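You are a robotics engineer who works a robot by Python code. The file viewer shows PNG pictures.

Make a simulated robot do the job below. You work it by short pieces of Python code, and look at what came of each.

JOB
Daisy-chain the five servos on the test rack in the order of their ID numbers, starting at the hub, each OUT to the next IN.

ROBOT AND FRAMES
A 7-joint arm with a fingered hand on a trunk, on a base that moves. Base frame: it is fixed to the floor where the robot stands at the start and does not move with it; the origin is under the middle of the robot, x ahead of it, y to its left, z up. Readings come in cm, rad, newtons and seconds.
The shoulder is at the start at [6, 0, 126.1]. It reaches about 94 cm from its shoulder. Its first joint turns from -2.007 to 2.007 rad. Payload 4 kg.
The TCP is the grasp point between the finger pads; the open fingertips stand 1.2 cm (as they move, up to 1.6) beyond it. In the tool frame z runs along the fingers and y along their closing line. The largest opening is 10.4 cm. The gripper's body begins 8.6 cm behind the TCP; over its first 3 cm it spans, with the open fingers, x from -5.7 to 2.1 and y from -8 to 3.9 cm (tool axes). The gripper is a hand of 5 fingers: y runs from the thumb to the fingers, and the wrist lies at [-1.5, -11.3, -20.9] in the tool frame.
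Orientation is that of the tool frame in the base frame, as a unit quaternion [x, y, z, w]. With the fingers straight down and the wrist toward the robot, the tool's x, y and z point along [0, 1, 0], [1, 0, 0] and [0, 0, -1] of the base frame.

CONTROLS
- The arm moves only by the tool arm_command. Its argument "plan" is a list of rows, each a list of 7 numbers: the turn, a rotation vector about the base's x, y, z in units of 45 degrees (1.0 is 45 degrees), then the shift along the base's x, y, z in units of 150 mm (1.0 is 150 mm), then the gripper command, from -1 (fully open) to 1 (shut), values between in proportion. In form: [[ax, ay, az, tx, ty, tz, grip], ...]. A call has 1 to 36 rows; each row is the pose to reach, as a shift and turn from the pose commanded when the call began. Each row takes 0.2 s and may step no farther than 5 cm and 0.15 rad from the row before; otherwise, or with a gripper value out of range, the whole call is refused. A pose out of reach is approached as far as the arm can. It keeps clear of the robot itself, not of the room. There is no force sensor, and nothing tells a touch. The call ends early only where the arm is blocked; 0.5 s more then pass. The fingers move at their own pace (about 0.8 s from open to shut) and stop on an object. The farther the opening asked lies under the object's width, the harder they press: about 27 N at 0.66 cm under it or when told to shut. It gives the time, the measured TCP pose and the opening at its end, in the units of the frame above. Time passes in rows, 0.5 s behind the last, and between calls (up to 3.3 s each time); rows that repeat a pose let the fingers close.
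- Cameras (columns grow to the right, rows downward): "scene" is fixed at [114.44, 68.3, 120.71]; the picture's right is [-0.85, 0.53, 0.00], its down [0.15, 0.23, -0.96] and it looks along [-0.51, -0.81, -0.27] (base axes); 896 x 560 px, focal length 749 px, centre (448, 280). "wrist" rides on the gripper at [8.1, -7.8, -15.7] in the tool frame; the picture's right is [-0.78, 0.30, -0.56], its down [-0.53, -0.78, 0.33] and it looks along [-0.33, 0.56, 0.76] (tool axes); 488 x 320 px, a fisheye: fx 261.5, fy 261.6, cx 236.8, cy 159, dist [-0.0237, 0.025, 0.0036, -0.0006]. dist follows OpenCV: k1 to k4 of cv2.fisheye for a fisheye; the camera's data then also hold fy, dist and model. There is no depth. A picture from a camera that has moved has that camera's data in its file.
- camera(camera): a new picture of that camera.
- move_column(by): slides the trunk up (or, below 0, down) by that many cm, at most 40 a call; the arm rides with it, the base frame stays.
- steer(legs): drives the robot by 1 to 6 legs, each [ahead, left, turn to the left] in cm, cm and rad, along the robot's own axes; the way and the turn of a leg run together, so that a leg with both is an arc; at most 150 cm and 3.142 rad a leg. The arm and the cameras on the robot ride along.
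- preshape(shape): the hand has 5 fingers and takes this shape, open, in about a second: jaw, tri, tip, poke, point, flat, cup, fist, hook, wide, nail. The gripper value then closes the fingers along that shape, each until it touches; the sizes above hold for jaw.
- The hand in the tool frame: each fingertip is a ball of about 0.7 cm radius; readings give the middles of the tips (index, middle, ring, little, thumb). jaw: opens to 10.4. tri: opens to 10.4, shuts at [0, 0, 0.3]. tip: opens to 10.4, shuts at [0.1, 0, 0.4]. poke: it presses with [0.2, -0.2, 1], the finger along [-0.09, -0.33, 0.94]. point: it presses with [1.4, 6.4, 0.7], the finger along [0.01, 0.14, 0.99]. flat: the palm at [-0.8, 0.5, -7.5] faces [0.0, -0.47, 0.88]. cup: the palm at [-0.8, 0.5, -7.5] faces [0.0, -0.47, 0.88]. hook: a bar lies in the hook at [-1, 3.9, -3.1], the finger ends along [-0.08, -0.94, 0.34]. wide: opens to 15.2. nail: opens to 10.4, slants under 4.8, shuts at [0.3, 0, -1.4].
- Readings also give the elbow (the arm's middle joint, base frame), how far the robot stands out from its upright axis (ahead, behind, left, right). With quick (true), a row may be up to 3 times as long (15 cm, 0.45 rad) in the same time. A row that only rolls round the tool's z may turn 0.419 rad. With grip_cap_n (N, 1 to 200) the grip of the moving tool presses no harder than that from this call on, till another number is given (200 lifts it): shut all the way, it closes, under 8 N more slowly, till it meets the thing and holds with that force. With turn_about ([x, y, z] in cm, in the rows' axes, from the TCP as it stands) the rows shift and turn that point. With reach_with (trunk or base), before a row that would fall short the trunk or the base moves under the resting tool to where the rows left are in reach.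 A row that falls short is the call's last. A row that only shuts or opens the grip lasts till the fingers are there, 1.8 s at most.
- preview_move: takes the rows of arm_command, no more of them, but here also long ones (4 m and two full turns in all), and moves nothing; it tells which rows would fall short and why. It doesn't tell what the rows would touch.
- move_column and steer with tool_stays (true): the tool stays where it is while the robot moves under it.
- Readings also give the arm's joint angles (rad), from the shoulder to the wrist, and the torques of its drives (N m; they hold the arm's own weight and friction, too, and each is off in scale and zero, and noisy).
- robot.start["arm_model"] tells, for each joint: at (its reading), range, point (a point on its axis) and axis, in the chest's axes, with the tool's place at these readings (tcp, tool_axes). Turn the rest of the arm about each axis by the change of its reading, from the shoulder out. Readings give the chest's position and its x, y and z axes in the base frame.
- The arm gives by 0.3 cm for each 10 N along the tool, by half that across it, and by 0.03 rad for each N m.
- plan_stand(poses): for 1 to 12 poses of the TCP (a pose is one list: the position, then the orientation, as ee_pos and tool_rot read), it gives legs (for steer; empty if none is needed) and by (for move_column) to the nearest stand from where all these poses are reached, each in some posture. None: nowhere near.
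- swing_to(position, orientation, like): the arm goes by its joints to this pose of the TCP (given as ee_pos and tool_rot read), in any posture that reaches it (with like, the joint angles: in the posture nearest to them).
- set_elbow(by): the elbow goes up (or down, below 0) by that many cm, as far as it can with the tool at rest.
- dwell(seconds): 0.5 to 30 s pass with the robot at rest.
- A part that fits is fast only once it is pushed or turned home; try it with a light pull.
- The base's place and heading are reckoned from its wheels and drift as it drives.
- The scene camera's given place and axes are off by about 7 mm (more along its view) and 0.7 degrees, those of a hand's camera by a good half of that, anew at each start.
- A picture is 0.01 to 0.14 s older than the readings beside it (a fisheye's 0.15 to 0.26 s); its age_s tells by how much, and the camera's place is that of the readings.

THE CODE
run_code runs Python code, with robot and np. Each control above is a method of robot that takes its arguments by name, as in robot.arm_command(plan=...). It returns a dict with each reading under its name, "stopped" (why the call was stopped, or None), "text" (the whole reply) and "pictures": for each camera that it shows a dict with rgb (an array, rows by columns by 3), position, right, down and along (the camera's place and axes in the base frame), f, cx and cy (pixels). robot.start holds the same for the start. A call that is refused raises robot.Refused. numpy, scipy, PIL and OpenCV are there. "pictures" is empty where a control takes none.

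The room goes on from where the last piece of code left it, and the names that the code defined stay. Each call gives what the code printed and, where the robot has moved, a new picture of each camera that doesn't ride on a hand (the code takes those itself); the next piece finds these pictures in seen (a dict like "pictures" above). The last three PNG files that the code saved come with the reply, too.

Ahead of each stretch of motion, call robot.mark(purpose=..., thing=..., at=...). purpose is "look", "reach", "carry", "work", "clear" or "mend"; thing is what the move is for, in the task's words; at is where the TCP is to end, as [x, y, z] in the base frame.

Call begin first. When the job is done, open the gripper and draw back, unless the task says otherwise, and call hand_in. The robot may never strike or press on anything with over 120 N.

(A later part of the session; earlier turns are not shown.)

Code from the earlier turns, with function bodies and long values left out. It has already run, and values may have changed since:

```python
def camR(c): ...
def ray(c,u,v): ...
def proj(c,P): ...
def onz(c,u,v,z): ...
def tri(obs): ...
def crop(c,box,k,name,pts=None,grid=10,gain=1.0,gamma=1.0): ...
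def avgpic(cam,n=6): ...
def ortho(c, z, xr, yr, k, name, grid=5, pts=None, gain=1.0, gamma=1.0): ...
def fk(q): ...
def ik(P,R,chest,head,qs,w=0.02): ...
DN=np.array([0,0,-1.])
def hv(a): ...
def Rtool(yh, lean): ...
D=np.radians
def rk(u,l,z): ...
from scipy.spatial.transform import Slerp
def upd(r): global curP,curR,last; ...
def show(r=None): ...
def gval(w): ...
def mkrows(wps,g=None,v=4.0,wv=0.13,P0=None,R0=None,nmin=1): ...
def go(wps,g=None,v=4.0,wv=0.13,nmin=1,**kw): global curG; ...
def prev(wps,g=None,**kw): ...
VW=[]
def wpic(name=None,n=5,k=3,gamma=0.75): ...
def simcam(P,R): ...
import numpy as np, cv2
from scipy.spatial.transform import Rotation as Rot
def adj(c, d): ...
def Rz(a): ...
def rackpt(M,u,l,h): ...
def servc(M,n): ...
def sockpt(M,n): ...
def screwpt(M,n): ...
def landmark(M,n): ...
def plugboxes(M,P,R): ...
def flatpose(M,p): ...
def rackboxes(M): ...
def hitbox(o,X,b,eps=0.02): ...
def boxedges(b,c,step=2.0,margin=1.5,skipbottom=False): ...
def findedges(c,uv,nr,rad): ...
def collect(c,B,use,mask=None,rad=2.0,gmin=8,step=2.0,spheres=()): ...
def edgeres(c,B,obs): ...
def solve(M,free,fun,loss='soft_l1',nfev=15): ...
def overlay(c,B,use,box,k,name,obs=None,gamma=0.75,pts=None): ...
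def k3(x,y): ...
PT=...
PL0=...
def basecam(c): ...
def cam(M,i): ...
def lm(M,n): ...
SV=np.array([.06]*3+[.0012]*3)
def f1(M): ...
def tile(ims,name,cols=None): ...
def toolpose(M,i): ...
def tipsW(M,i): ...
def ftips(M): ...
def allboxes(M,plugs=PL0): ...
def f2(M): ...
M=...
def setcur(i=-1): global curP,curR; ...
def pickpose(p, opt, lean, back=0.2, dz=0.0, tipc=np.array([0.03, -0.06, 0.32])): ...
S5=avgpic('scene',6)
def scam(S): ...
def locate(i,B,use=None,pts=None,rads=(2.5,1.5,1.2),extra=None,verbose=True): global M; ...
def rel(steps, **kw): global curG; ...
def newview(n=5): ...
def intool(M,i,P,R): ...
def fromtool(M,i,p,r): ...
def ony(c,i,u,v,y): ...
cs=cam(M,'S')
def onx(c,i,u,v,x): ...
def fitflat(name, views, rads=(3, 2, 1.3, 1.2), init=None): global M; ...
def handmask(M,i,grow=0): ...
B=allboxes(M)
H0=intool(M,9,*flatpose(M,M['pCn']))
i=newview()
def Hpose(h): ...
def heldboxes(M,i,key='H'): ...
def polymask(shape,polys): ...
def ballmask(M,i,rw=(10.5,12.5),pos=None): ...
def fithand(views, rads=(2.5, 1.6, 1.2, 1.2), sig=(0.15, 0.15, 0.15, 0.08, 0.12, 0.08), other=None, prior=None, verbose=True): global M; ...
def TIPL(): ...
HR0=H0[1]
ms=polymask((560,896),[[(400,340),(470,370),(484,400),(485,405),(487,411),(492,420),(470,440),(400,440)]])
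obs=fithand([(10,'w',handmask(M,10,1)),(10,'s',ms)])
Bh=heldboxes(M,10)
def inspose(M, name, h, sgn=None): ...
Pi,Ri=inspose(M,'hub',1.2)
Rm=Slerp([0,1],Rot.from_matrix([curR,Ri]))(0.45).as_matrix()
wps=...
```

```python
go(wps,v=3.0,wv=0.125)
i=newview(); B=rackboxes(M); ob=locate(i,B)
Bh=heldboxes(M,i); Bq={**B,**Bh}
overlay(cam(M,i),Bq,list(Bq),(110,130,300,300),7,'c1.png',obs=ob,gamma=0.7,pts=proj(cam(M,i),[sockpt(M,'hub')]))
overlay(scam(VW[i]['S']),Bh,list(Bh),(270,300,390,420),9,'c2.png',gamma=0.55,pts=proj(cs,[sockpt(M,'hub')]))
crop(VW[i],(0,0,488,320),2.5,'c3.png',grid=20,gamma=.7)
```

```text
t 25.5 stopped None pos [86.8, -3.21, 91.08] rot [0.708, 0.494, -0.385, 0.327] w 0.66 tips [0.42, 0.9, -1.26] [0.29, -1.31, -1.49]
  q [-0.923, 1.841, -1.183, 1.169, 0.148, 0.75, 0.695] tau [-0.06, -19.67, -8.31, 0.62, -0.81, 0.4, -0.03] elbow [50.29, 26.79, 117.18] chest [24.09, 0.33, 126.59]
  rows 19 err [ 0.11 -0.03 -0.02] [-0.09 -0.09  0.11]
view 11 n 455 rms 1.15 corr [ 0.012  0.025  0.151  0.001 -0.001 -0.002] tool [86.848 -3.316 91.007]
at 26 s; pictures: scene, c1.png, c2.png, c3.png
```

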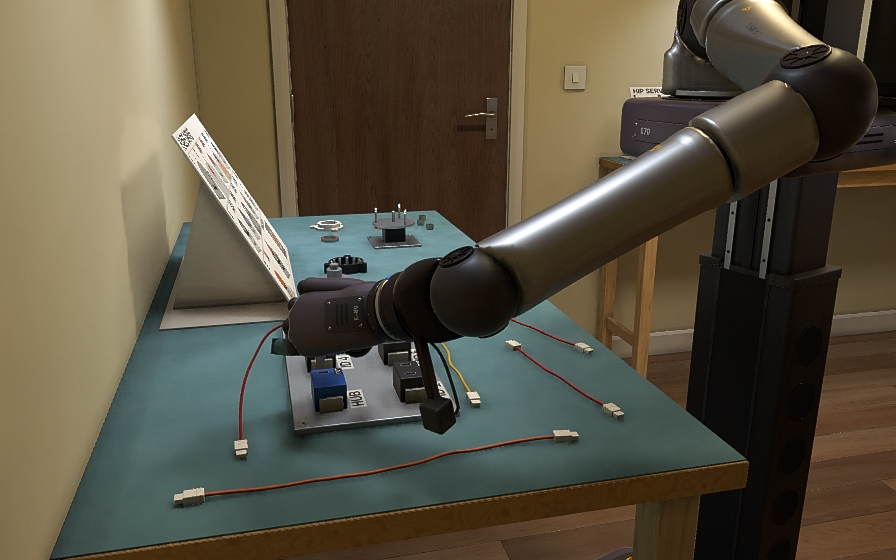

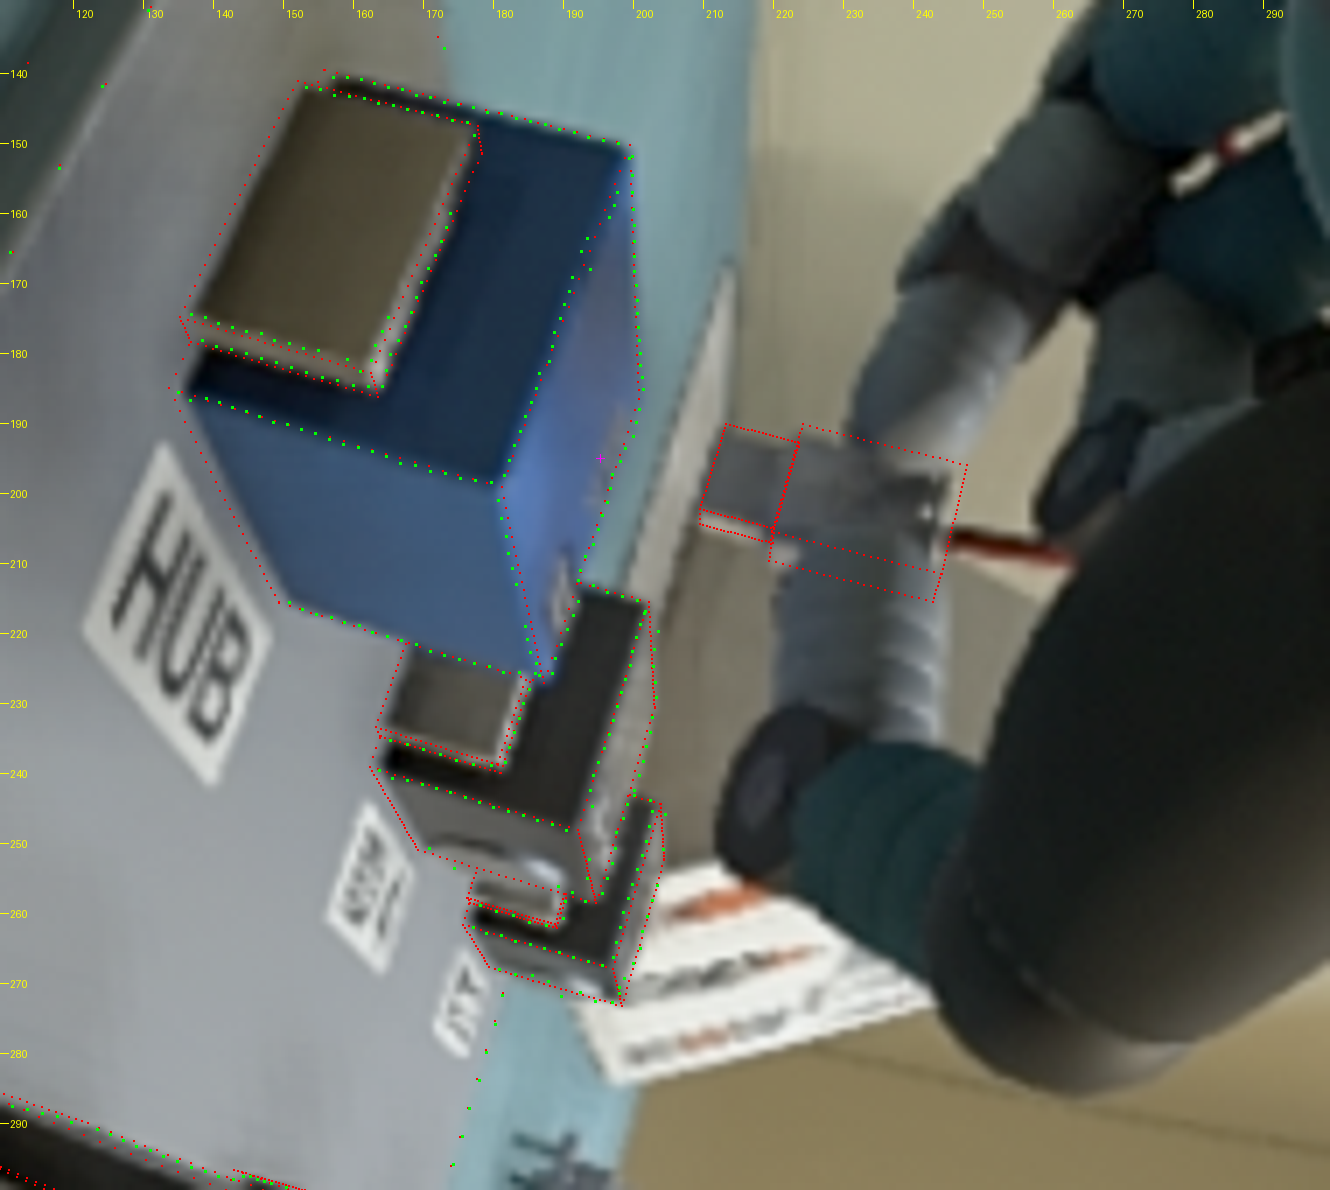

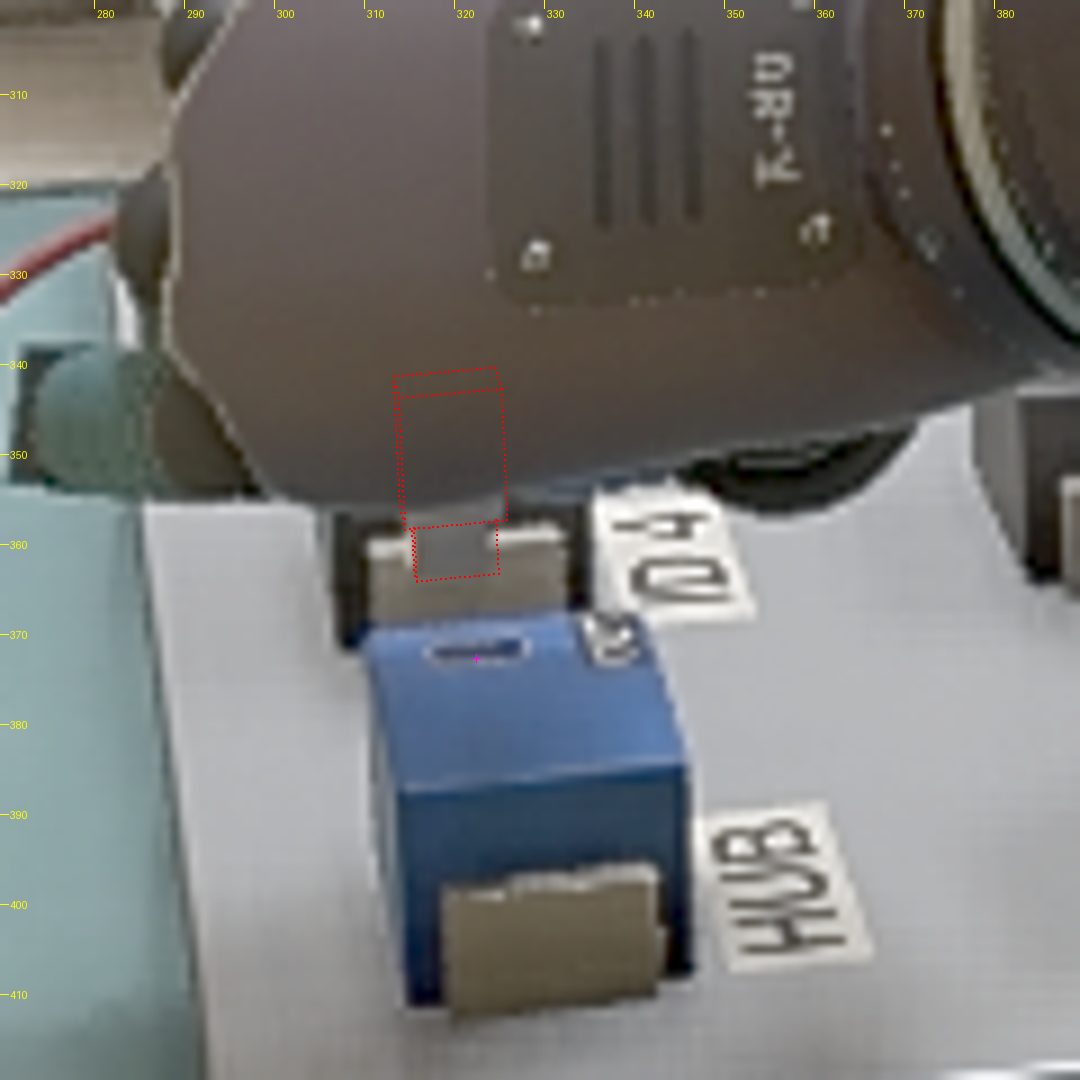

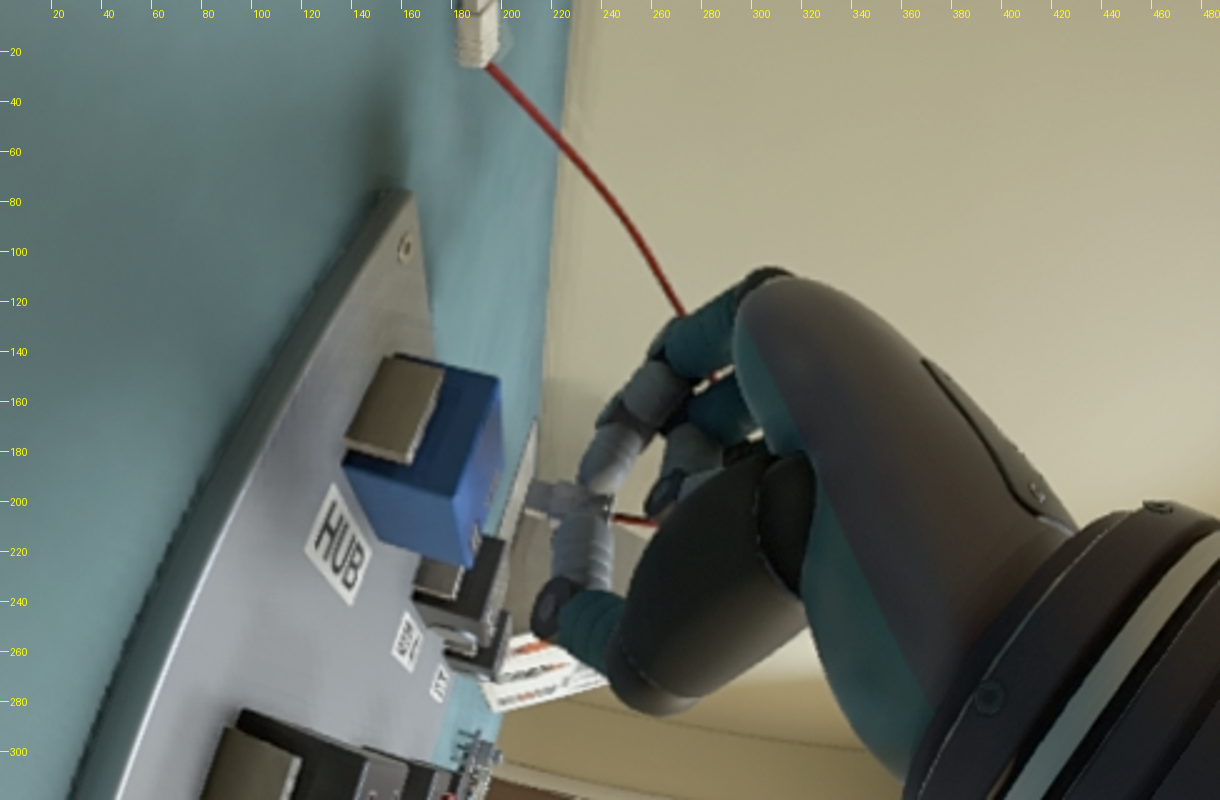

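```python
lib2=r'''
def collect(c,B,use,mask=None,rad=2.0,gmin=8,step=2.0):
    H,W=c['rgb'].shape[:2]; obs=[]
    for n in use:
        b=B[n]
        if (b[0]-c['position'])@c['along']<2: continue
        E=boxedges(b,c,step=step,skipbottom=(n[0] in 'sk' or n=='plate'))
        if not len(E): continue
        X=b[0]+(E[:,:3]*b[2])@b[1].T; ax=E[:,3].astype(int); T=b[1].T[ax]
        Sg=np.sign(E[:,:3]); Sg[np.arange(len(E)),ax]=0
        mm=np.cross((X-c['position'])@b[1],np.eye(3)[ax]); mm/=np.linalg.norm(mm,axis=1)[:,None]; mm*=np.sign((mm*Sg).sum(1))[:,None]
        mm[E[:,4]>0]=Sg[E[:,4]>0]/2**.5; dm=mm-Sg
        X=X+rho(M,n)*dm@b[1].T
        ok=np.ones(len(E),bool)
        for m,bb in B.items():
            if m!=n and np.linalg.norm(bb[0]-b[0])<30: ok&=~hitbox(c['position'],X,bb,eps=(-0.1 if m[0] in 'sk' and n[0] not in 'sk' else 0.02))
        uv=proj(c,X); t=proj(c,X+0.01*T)-uv; t/=np.linalg.norm(t,axis=1)[:,None]; nr=np.stack([-t[:,1],t[:,0]],1)
        ok&=(uv[:,0]>3)&(uv[:,0]<W-4)&(uv[:,1]>3)&(uv[:,1]<H-4)
        if mask is not None: ok&=~mask[np.clip(uv[:,1].round().astype(int),0,H-1),np.clip(uv[:,0].round().astype(int),0,W-1)]
        if not ok.any(): continue
        E,uv,nr,dm,Sg=E[ok],uv[ok],nr[ok],dm[ok],Sg[ok]
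        dd=uv[:,None]-uv[None]; dn=np.abs((dd*nr[:,None]).sum(2)); dt=np.sqrt(np.maximum((dd**2).sum(2)-dn**2,0))
        same=(E[:,None,3]==E[None,:,3]); eid=Sg@[1,3,9]
        near=(same&(eid[:,None]!=eid[None])&(dn<2.2)&(dt<2.5)).any(1)
        off,g=findedges(c,uv,nr,rad); k=(g>gmin)&~(near&(E[:,4]>0))
        if k.any(): obs.append(dict(n=n,e=E[k,:3],dm=dm[k],uv=uv[k]+nr[k]*off[k,None],nr=nr[k],w=np.clip(g[k]/30,0.3,1)*np.where(near[k],0.5,1)*np.where((E[k,4]>0)&(n[0] in 'skp'),0.5,1)))
    return obs
def rho(M,n): return M['rho'][{'s':0,'k':1,'p':2}.get(n[0],3)]
def edgeres(c,B,obs,rh=None):
    if not obs: return np.zeros(0)
    X=np.vstack([B[o['n']][0]+(o['e']*B[o['n']][2]+rho(rh or M,o['n'])*o['dm'])@B[o['n']][1].T for o in obs])
    return ((proj(c,X)-np.vstack([o['uv'] for o in obs]))*np.vstack([o['nr'] for o in obs])).sum(1)*np.concatenate([o['w'] for o in obs])
def sockpt(M,n):
    if n=='hub': s,sg='hub',-1
    else: s,sg=n[0],(1 if n[1:]=='in' else -1)
    u,l=servc(M,s); return rackpt(M,u+M['sock'][0],l+sg*M['sock'][1],M['plate'][2]+M['serv'][2]+M['sock'][2])
'''
exec(lib2)
M['rho']=np.array([0.1,0.05,0.05,0.0]); M['sock']=np.r_[M['sock'][:2],0.0]
M['pCn0']=np.array([77.341,13.013,2.83])
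STAT=[k for k in PL0 if k!='Cn']+['Cn0']
VIEWS={'S':STAT,0:STAT,1:STAT,2:STAT,3:STAT,4:STAT,7:['Yl','Bl','On'],8:['Yl','Bl'],10:['Yl','Bl'],11:[]}
def f2(M):
    r=[]
    for i,d in PT.items():
        d={k:v for k,v in d.items() if k[0]!='p'}
        r.append(((proj(cam(M,i),[lm(M,n) for n in d])-np.array(list(d.values())))/.3).ravel())
    for i in VIEWS:
        if i!='S': r.append(M['v%d'%i]/SV*1.3)
    r+= [M['dS']/([.7]*3+[.012]*3),M['dW']/([.3]*3+[.006]*3),[(M['screw'][2]-.1)/.05],[M['sock'][2]/.03],(M['rho']-[.1,.05,.05,0])/[.1,.05,.05,.01]]
    return np.concatenate(r+[ftips(M)])
def bundle(rads=(2,1.3,1.2),free=None,extra=None):
    global M
    FREE=free or ['z0','rack','plate','serv','brk','lay','sock','screw','plug','rho','dS','dW']+['v%d'%i for i in VIEWS if i!='S']+['p'+k for k in STAT]
    for rad in rads:
        OB={}
        for i,pl in VIEWS.items():
            Bq=allboxes(M,pl); OB[i]=collect(cam(M,i),Bq,list(Bq),mask=None if i=='S' else handmask(M,i,2),rad=rad,step=2.5)
        def f(M):
            Bq=allboxes(M,STAT); e=np.concatenate([edgeres(cam(M,i),Bq,o,M)/0.4 for i,o in OB.items()])
            return np.r_[f2(M),np.sign(e)*np.sqrt(np.log1p(e**2)),[] if extra is None else extra(M)]
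        M,s,sd=solve(M,FREE,f,loss='linear',nfev=7)
        print(rad,s.cost,len(s.fun))
    for k in FREE:
        if k[0]!='p' or k in('plate','plug'): print(k,M[k],sd[k])
bundle()
```

```text
2 559.7359163415141 2862
1.3 420.6318077414106 2804
1.2 370.08711896729733 2761
z0 [85.104] [0.037]
rack [79.246 -9.276 -0.312] [0.037 0.031 0.001]
plate [16.802 31.772  0.657] [0.032 0.042 0.018]
serv [3.345 4.596 2.872] [0.011 0.014 0.014]
brk [2.383 0.417 1.647] [0.019 0.013 0.015]
lay [ 0.008  4.482  0.004 10.476] [0.008 0.006 0.011 0.013]
sock [0.41  1.286 0.079] [0.009 0.01  0.012]
screw [ 7.478 14.993  0.13 ] [0.015 0.022 0.02 ]
plug [1.626 1.181 0.695 0.756 0.957 0.352] [0.007 0.008 0.011 0.008 0.014 0.016]
rho [ 0.075  0.042  0.061 -0.01 ] [0.021 0.03  0.038 0.009]
dS [-0.827  0.057  0.209 -0.006  0.001 -0.003] [0.084 0.051 0.123 0.    0.001 0.   ]
dW [ 0.579  0.101  0.419 -0.004 -0.009 -0.   ] [0.032 0.036 0.031 0.001 0.001 0.001]
v0 [ 0.047  0.041 -0.075  0.    -0.001  0.   ] [0.04  0.038 0.039 0.001 0.001 0.001]
v1 [-0.093 -0.05   0.13  -0.    -0.     0.   ] [0.029 0.029 0.026 0.001 0.001 0.001]
v2 [ 0.071  0.033  0.051 -0.     0.002  0.   ] [0.026 0.027 0.025 0.001 0.001 0.001]
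v3 [ 0.021  0.014  0.017 -0.    -0.    -0.001] [0.025 0.026 0.027 0.001 0.001 0.001]
v4 [-0.031  0.074 -0.001 -0.001 -0.    -0.   ] [0.023 0.025 0.025 0.001 0.001 0.001]
v7 [ 0.01  -0.104 -0.014  0.001 -0.     0.   ] [0.024 0.026 0.027 0.001 0.001 0.001]
v8 [-0.058 -0.075 -0.07   0.    -0.001  0.   ] [0.023 0.025 0.026 0.001 0.001 0.001]
v10 [ 0.012  0.013 -0.036 -0.     0.     0.   ] [0.024 0.026 0.027 0.001 0.001 0.001]
v11 [-0.032  0.023  0.01   0.    -0.    -0.   ] [0.032 0.033 0.037 0.001 0.001 0.001]
at 26 s; pictures: none, as the robot has not moved
```

```python
def sockrect(M,n,a=0.56,b=0.3,dz=0):
    s=sockpt(M,n)+[0,0,dz]; R=Rz(M['rack'][2]); return np.array([s+R@[x*a,y*b,0] for x,y in((1,1),(1,-1),(-1,-1),(-1,1))])
def sockview(c,n,k=18,hw=16,hh=12,gamma=.6):
    m=proj(c,sockpt(M,n))[0].round().astype(int); return crop(c,(m[0]-hw,m[1]-hh,m[0]+hw,m[1]+hh),k,None,gamma=gamma,pts=proj(c,np.vstack([sockrect(M,n),sockpt(M,n)])),grid=5)
cs=cam(M,'S')
tile([sockview(cs,'hub',14),sockview(cs,'1in',14),sockview(cs,'4in',14),sockview(cam(M,1),'hub',14),sockview(cam(M,1),'1in',14),sockview(cam(M,1),'5in',14),sockview(cam(M,2),'1in',14),sockview(cam(M,2),'5in',14),sockview(cam(M,11),'hub',14)],'c1.png',3)
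ms10=ms
obs=fithand([(10,'w',handmask(M,10,1)),(10,'s',ms10)]); H10=M['H'].copy()
ms=polymask((560,896),[[(280,300),(360,300),(360,354),(280,358)]])
obs=fithand([(11,'w',handmask(M,11,1)),(11,'s',ms)],sig=(.1,.1,.1,.05,.06,.05),rads=(2,1.5,1.2))
Bh=heldboxes(M,11)
tile([overlay(cam(M,11),Bh,list(Bh),(190,175,260,225),12,None,obs=obs[0],gamma=0.6),overlay(scam(VW[11]['S']),Bh,list(Bh),(305,348,335,380),19,None,obs=obs[1],gamma=0.6)],'c2.png')
def report(i,name):
    Pp,Rp=fromtool(M,i,*Hpose(M['H'])); Rr=Rz(M['rack'][2]); d=Rr.T@(Pp+Rp[:,0]*TIPL()-sockpt(M,name)); ax=Rr.T@Rp[:,0]; wy=Rr.T@Rp[:,1]; wy=wy*np.sign(wy[0])
    print('tip - socket (u,l,h)',d,'axis tilt u,l',np.degrees(ax[:2]).round(1),'yaw',np.degrees(np.arctan2(wy[1],wy[0])).round(1)); return d
report(11,'hub')
```

```text
H [ 0.232 -0.172 -1.009] [ 3.4 -0.1 -3.5] sd [0.018 0.024 0.05 ] [1.9 2.1 1.5] n 67 rms 0.51 tip [ 1.575 -0.306 -0.21 ]
H [ 0.249 -0.211 -0.815] [ 3.   0.6 -1.8] sd [0.018 0.022 0.04 ] [1.4 1.6 1.2] n 71 rms 0.65 tip [ 1.606 -0.298 -0.031]
tip - socket (u,l,h) [ 0.223 -0.271  0.87 ] axis tilt u,l [ 1.6 -0.7] yaw -1.4
at 26 s; pictures: c1.png, c2.png
```

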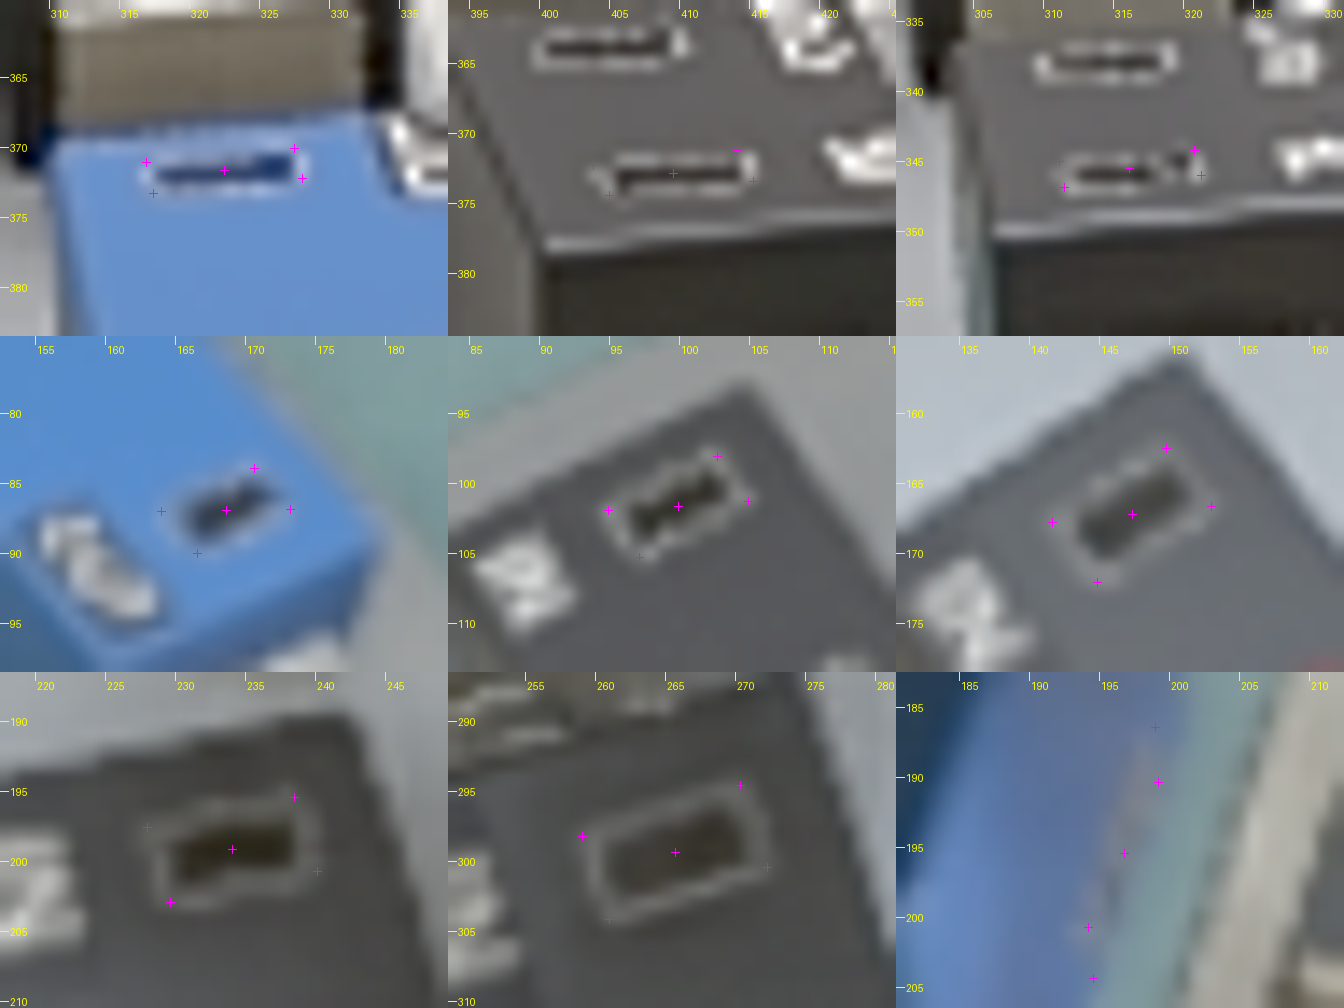

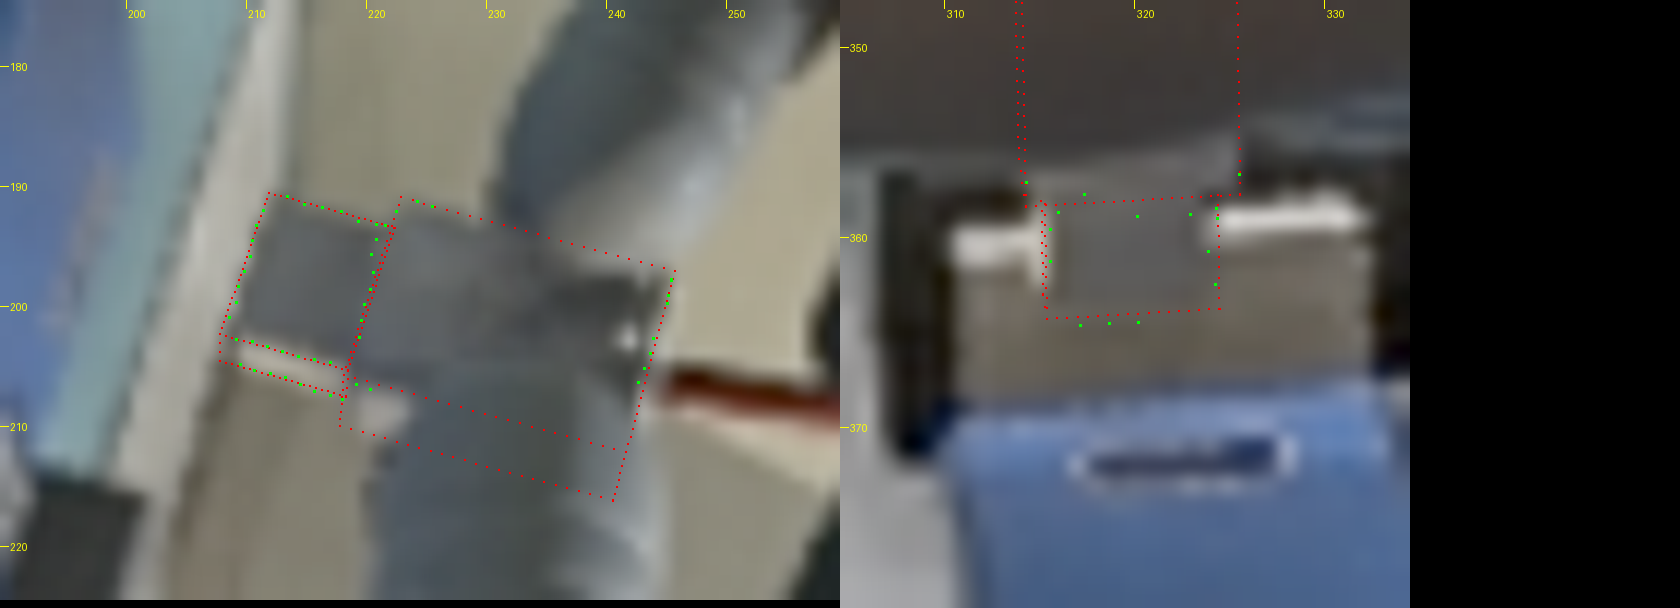

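```python
def tipmove(i,name,h,du=0,dl=0,rot=1.0,n=3,first=1.0,**kw):
    # move so that the nose tip is h over the socket; side shift comes first
    Pt,Rt=toolpose(M,i); p_,r_=Hpose(M['H']); tip=p_+r_[:,0]*TIPL()
    _,Ri=inspose(M,name,h); rv=Rot.from_matrix(Ri@Rt.T).as_rotvec()*rot
    d=sockpt(M,name)+Rz(M['rack'][2])@[du,dl,h]-(Pt+Rt@tip); st=[]
    for k in range(1,n+1):
        a=min(1,k/max(1,n-1)); dd=np.r_[d[:2]*a,d[2]*k/n]; Rk=Rot.from_rotvec(rv*a).as_matrix()
        st.append((dd+Rt@tip-Rk@Rt@tip,rv*a,None))
    print('shift',d,'turn',np.degrees(rv).round(1)); return rel(st,**kw)
tipmove(11,'hub',0.28,dl=-0.04,rot=0.7)
i=newview(8); B=rackboxes(M); ob=locate(i,B)
ms=polymask((560,896),[[(280,300),(360,300),(360,359),(280,363)]])
obs=fithand([(i,'w',handmask(M,i,1)),(i,'s',ms)],sig=(.1,.1,.1,.05,.06,.05),rads=(2,1.5,1.2))
def insview(i,name,obs=(None,None),gamma=0.6,nm='c1.png'):
    Bh=heldboxes(M,i); cw=cam(M,i); c2=scam(VW[i]['S']); a=proj(cw,sockpt(M,name))[0].round().astype(int); b=proj(c2,sockpt(M,name))[0].round().astype(int)
    m=proj(cw,Bh['bH'][0])[0].round().astype(int); m=(a+m)//2
    bw=(m[0]-35,m[1]-27,m[0]+35,m[1]+27); bs=(b[0]-16,b[1]-21,b[0]+16,b[1]+8)
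    tile([overlay(cw,Bh,list(Bh),bw,10,None,obs=obs[0],gamma=gamma,pts=proj(cw,sockrect(M,name))),overlay(c2,Bh,list(Bh),bs,19,None,obs=obs[1],gamma=gamma,pts=proj(c2,sockrect(M,name))),
          crop(cw,bw,10,None,gamma=gamma),crop(c2,bs,19,None,gamma=gamma)],nm,2)
insview(i,'hub',obs); report(i,'hub')
```

```text
shift [-0.141  0.288 -0.59 ] turn [0.8 0.9 1. ]
t 26.9 stopped None pos [86.77, -2.95, 90.51] rot [0.702, 0.505, -0.385, 0.322] w 0.66 tips [0.42, 0.9, -1.26] [0.29, -1.31, -1.49]
  q [-0.927, 1.834, -1.169, 1.175, 0.148, 0.73, 0.679] tau [-0.15, -19.25, -8.04, 0.64, -0.86, 0.35, 0.02] elbow [50.43, 26.97, 117.12] chest [24.09, 0.33, 126.59]
view 12 n 438 rms 0.71 corr [-0.074  0.095 -0.057  0.001  0.     0.002] tool [86.671 -2.895 90.45 ]
H [ 0.224 -0.189 -0.706] [ 3.3  1.  -1. ] sd [0.023 0.031 0.06 ] [1.7 2.2 1.7] n 66 rms 0.84 tip [ 1.586 -0.262  0.069]
tip - socket (u,l,h) [ 0.017 -0.12   0.314] axis tilt u,l [1.  0.2] yaw -1.1
at 27 s; pictures: scene, c1.png
```

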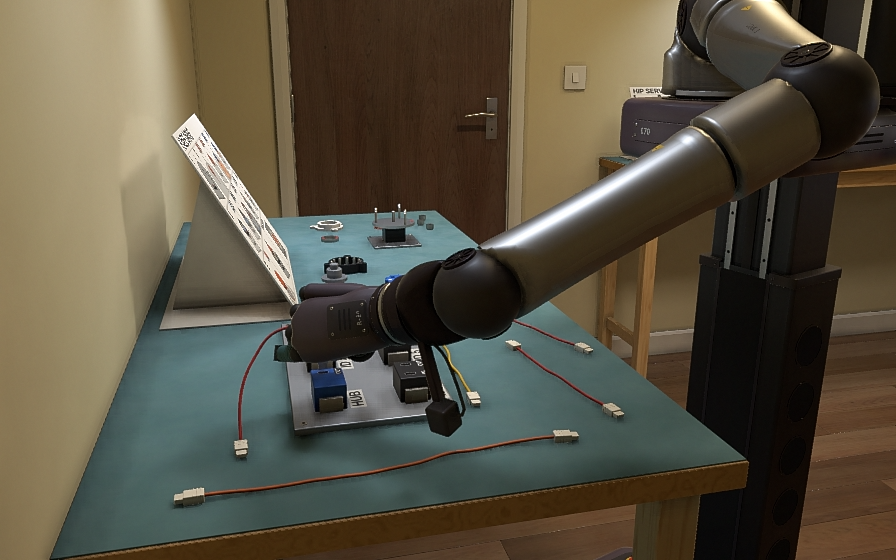

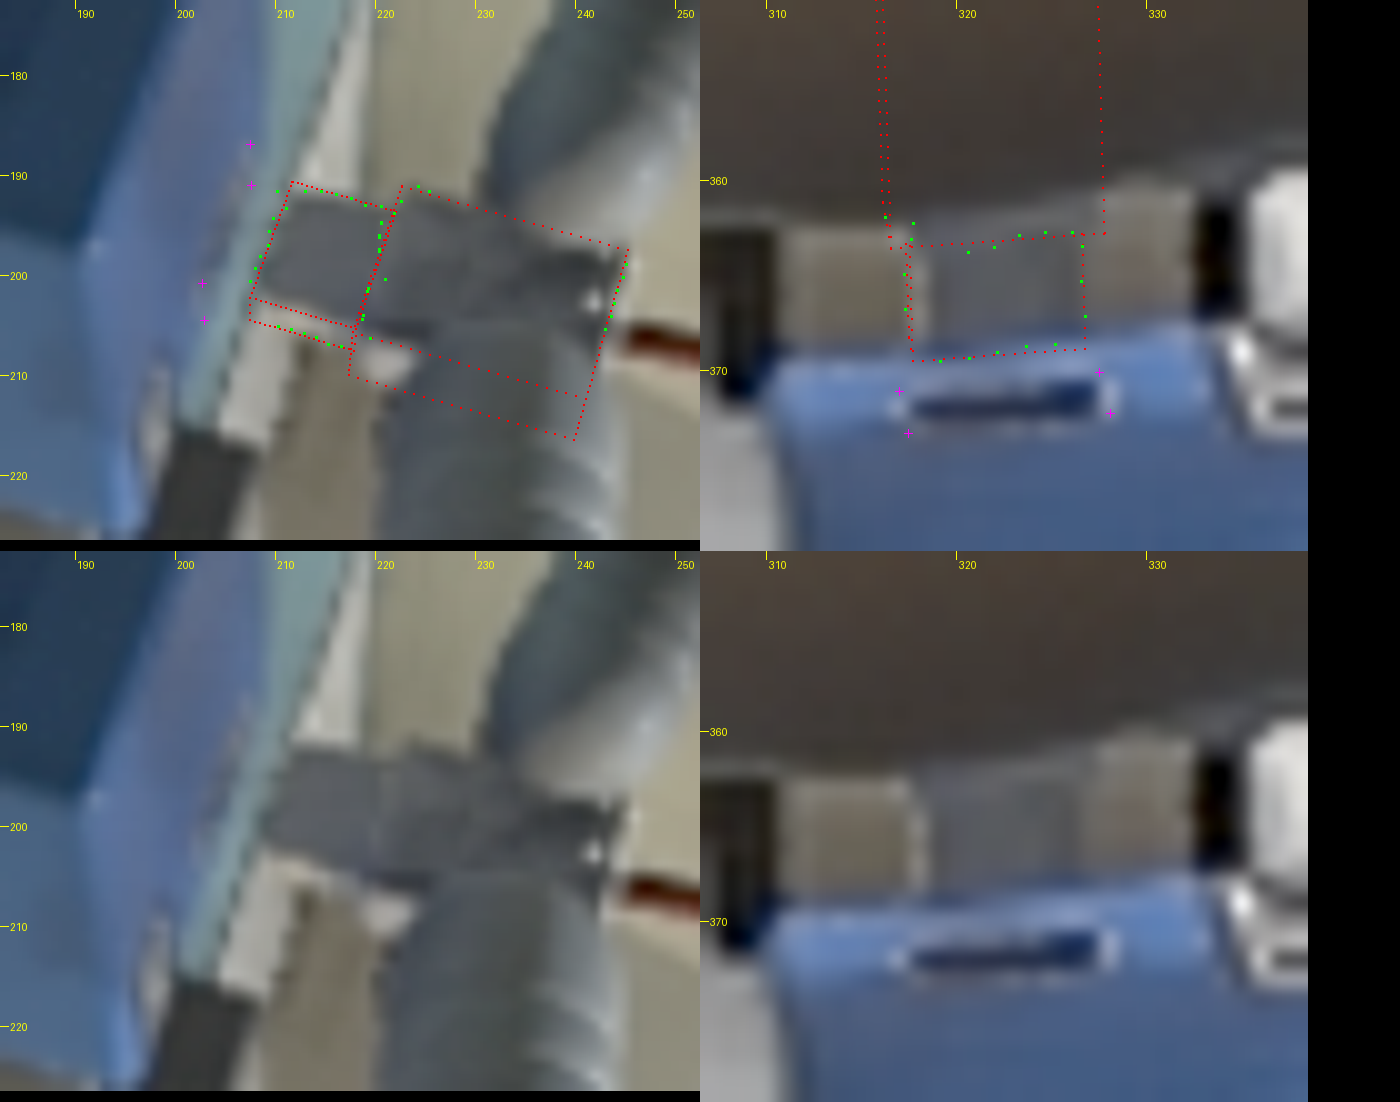

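```python
def norm(c,box,k,lo=1,hi=99.5,pts=None):
    a=c['rgb'].astype(float); s=a[box[1]:box[3],box[0]:box[2]]; l,h=np.percentile(s,lo),np.percentile(s,hi)
    return crop(np.clip((a-l)/(h-l)*255,0,255).astype(np.uint8),box,k,None,gamma=0.8,grid=5,pts=pts)
tile([norm(VW[j],(200,182,264,218),11) for j in (9,10,11,12)],'c1.png',2)
tile([norm(VW[j]['S'],(305,350,337,378),22) for j in (11,12)],'c2.png',2)
for dp in (-10,-5,0,5,10,15):
    Hs=M['H'].copy(); M['H'][4]=D(-dp); 
    print(dp,end=' '); obs=fithand([(12,'w',handmask(M,12,1)),(12,'s',ms)],sig=(.1,.1,.1,.05,.002,.08),rads=(1.5,1.2,1.2)); report(12,'hub'); M['H']=Hs
```

```text
-10 H [ 0.116 -0.056 -0.476] [ 4.7 10.  -6.4] sd [0.018 0.037 0.039] [3.  0.1 2.3] n 68 rms 1.1 tip [ 1.57  -0.272  0.07 ]
tip - socket (u,l,h) [ 0.007 -0.129  0.326] axis tilt u,l [-4.6  9. ] yaw 1.2
-5 H [ 0.195 -0.187 -0.613] [ 3.9  5.  -0.1] sd [0.016 0.023 0.035] [1.3 0.1 1. ] n 76 rms 0.85 tip [ 1.608 -0.244  0.066]
tip - socket (u,l,h) [ 0.036 -0.105  0.298] axis tilt u,l [1.4 4.2] yaw -1.9
0 H [ 0.229 -0.2   -0.715] [ 3.2  0.  -0.1] sd [0.016 0.029 0.037] [1.5 0.1 1.7] n 58 rms 0.64 tip [ 1.577 -0.25   0.085]
tip - socket (u,l,h) [ 0.03  -0.137  0.314] axis tilt u,l [ 1.9 -0.8] yaw -1.4
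5 H [ 0.266 -0.224 -0.775] [ 2.5 -5.   2. ] sd [0.016 0.028 0.038] [1.3 0.1 1.4] n 68 rms 0.77 tip [ 1.54  -0.218  0.141]
tip - socket (u,l,h) [ 0.063 -0.203  0.321] axis tilt u,l [ 4.  -5.8] yaw -1.9
10 H [ 0.319 -0.181 -0.798] [  1.7 -10.   -0.3] sd [0.017 0.026 0.041] [1.5 0.1 1.7] n 56 rms 0.77 tip [ 1.508 -0.219  0.225]
tip - socket (u,l,h) [ 0.066 -0.292  0.306] axis tilt u,l [  2.5 -10.7] yaw -0.2
15 H [ 0.405 -0.192 -0.933] [  1.8 -15.   -5.9] sd [0.016 0.029 0.036] [2.1 0.1 1.8] n 57 rms 1.08 tip [ 1.492 -0.352  0.187]
tip - socket (u,l,h) [-0.07  -0.271  0.331] axis tilt u,l [ -1.9 -15.8] yaw 1.9
at 27 s; pictures: c1.png, c2.png
```

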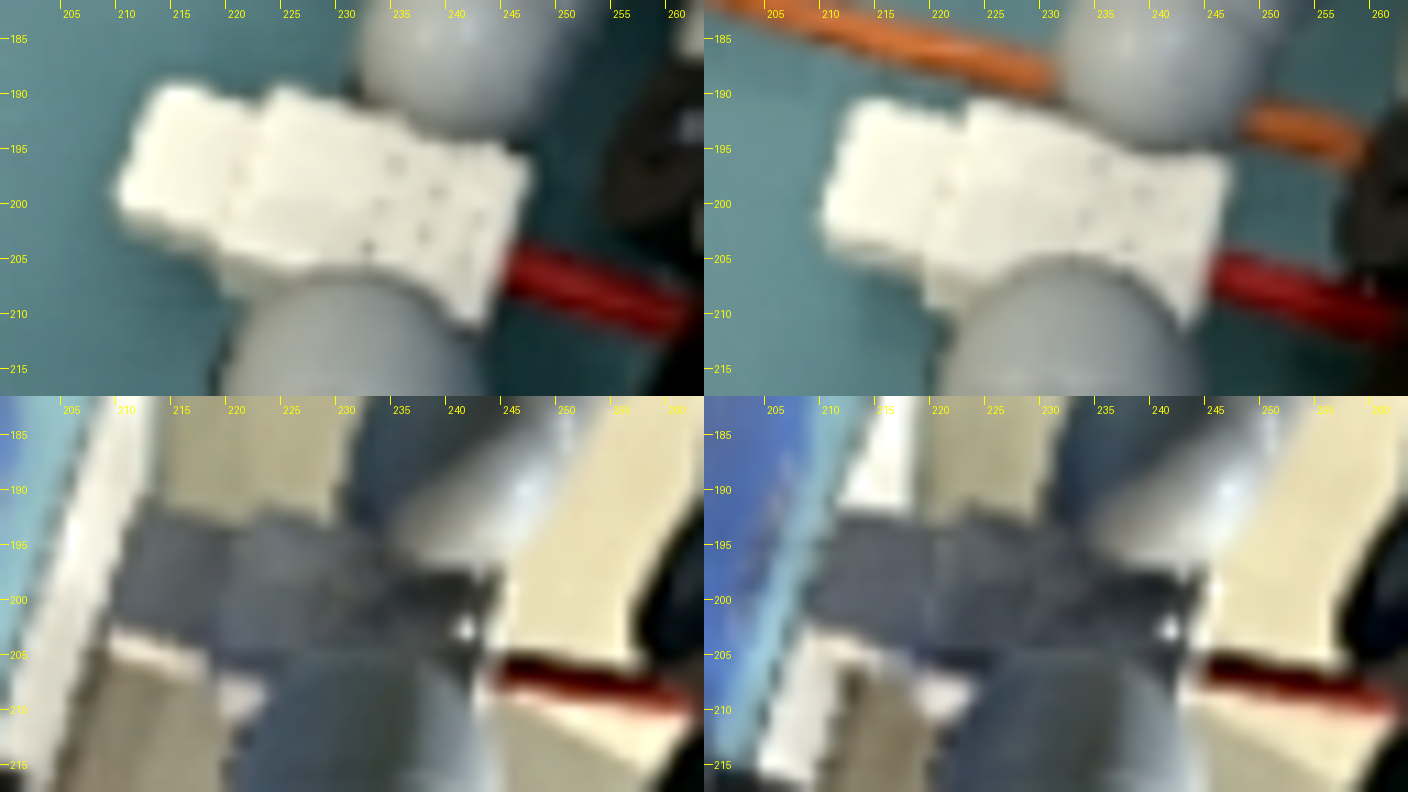

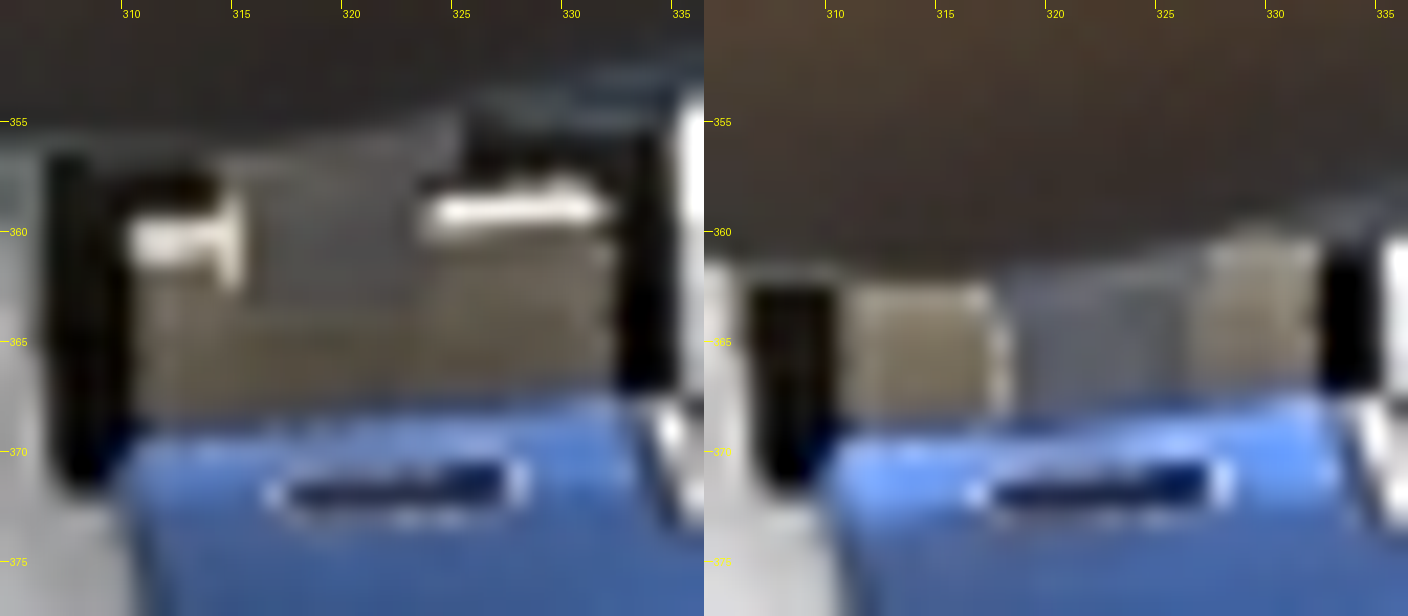

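```python
M['H']=np.r_[0.268,-0.215,-0.785,D(2.8),D(-6),D(0.5)]
report(12,'hub')
robot.mark(purpose="work",thing="push the plug into the hub's OUT",at=[float(x) for x in inspose(M,'hub',-0.8)[0]])
Pt,Rt=toolpose(M,12); p_,r_=Hpose(M['H']); tip=p_+r_[:,0]*TIPL()
_,Ri=inspose(M,'hub',0); rv=Rot.from_matrix(Ri@Rt.T).as_rotvec()*0.85
Rr=Rz(M['rack'][2]); comp=Rt@tip-Rot.from_rotvec(rv).as_matrix()@Rt@tip
side=Rr@[-0.02,0.16,0]
print(np.degrees(rv))
rel([((side+comp)*.6+[0,0,-.03],rv*.6,None),(side+comp+[0,0,-.08],rv,None),(side+comp+[0,0,-.2],rv,None),(side+comp+[0,0,-.36],rv,None),(side+comp+[0,0,-.52],rv,None)])
i=newview(8); ob=locate(i,B)
report(i,'hub'); insview(i,'hub')
tile([norm(VW[j],(195,180,259,216),11) for j in (12,i)]+[norm(VW[j]['S'],(305,355,337,378),22) for j in (12,i)],'c2.png',2)
```

```text
tip - socket (u,l,h) [ 0.032 -0.221  0.326] axis tilt u,l [ 2.5 -6.8] yaw -1.5
[6.15  0.377 1.371]
t 28.3 stopped None pos [86.73, -2.84, 89.99] rot [0.71, 0.536, -0.357, 0.286] w 0.66 tips [0.38, 0.94, -1.4] [0.29, -1.31, -1.49]
  q [-0.915, 1.766, -1.115, 1.244, 0.176, 0.611, 0.634] tau [-0.33, -18.23, -7.43, 0.43, -0.42, 0.15, 0.1] elbow [50.88, 27.31, 119.29] chest [24.07, 0.33, 126.59]
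view 13 n 425 rms 0.84 corr [ 0.014  0.045  0.016 -0.001  0.002  0.   ] tool [86.727 -2.888 89.982]
tip - socket (u,l,h) [ 0.01  -0.071 -0.068] axis tilt u,l [ 0.3 -1.3] yaw -0.2
at 28 s; pictures: scene, c1.png, c2.png
```

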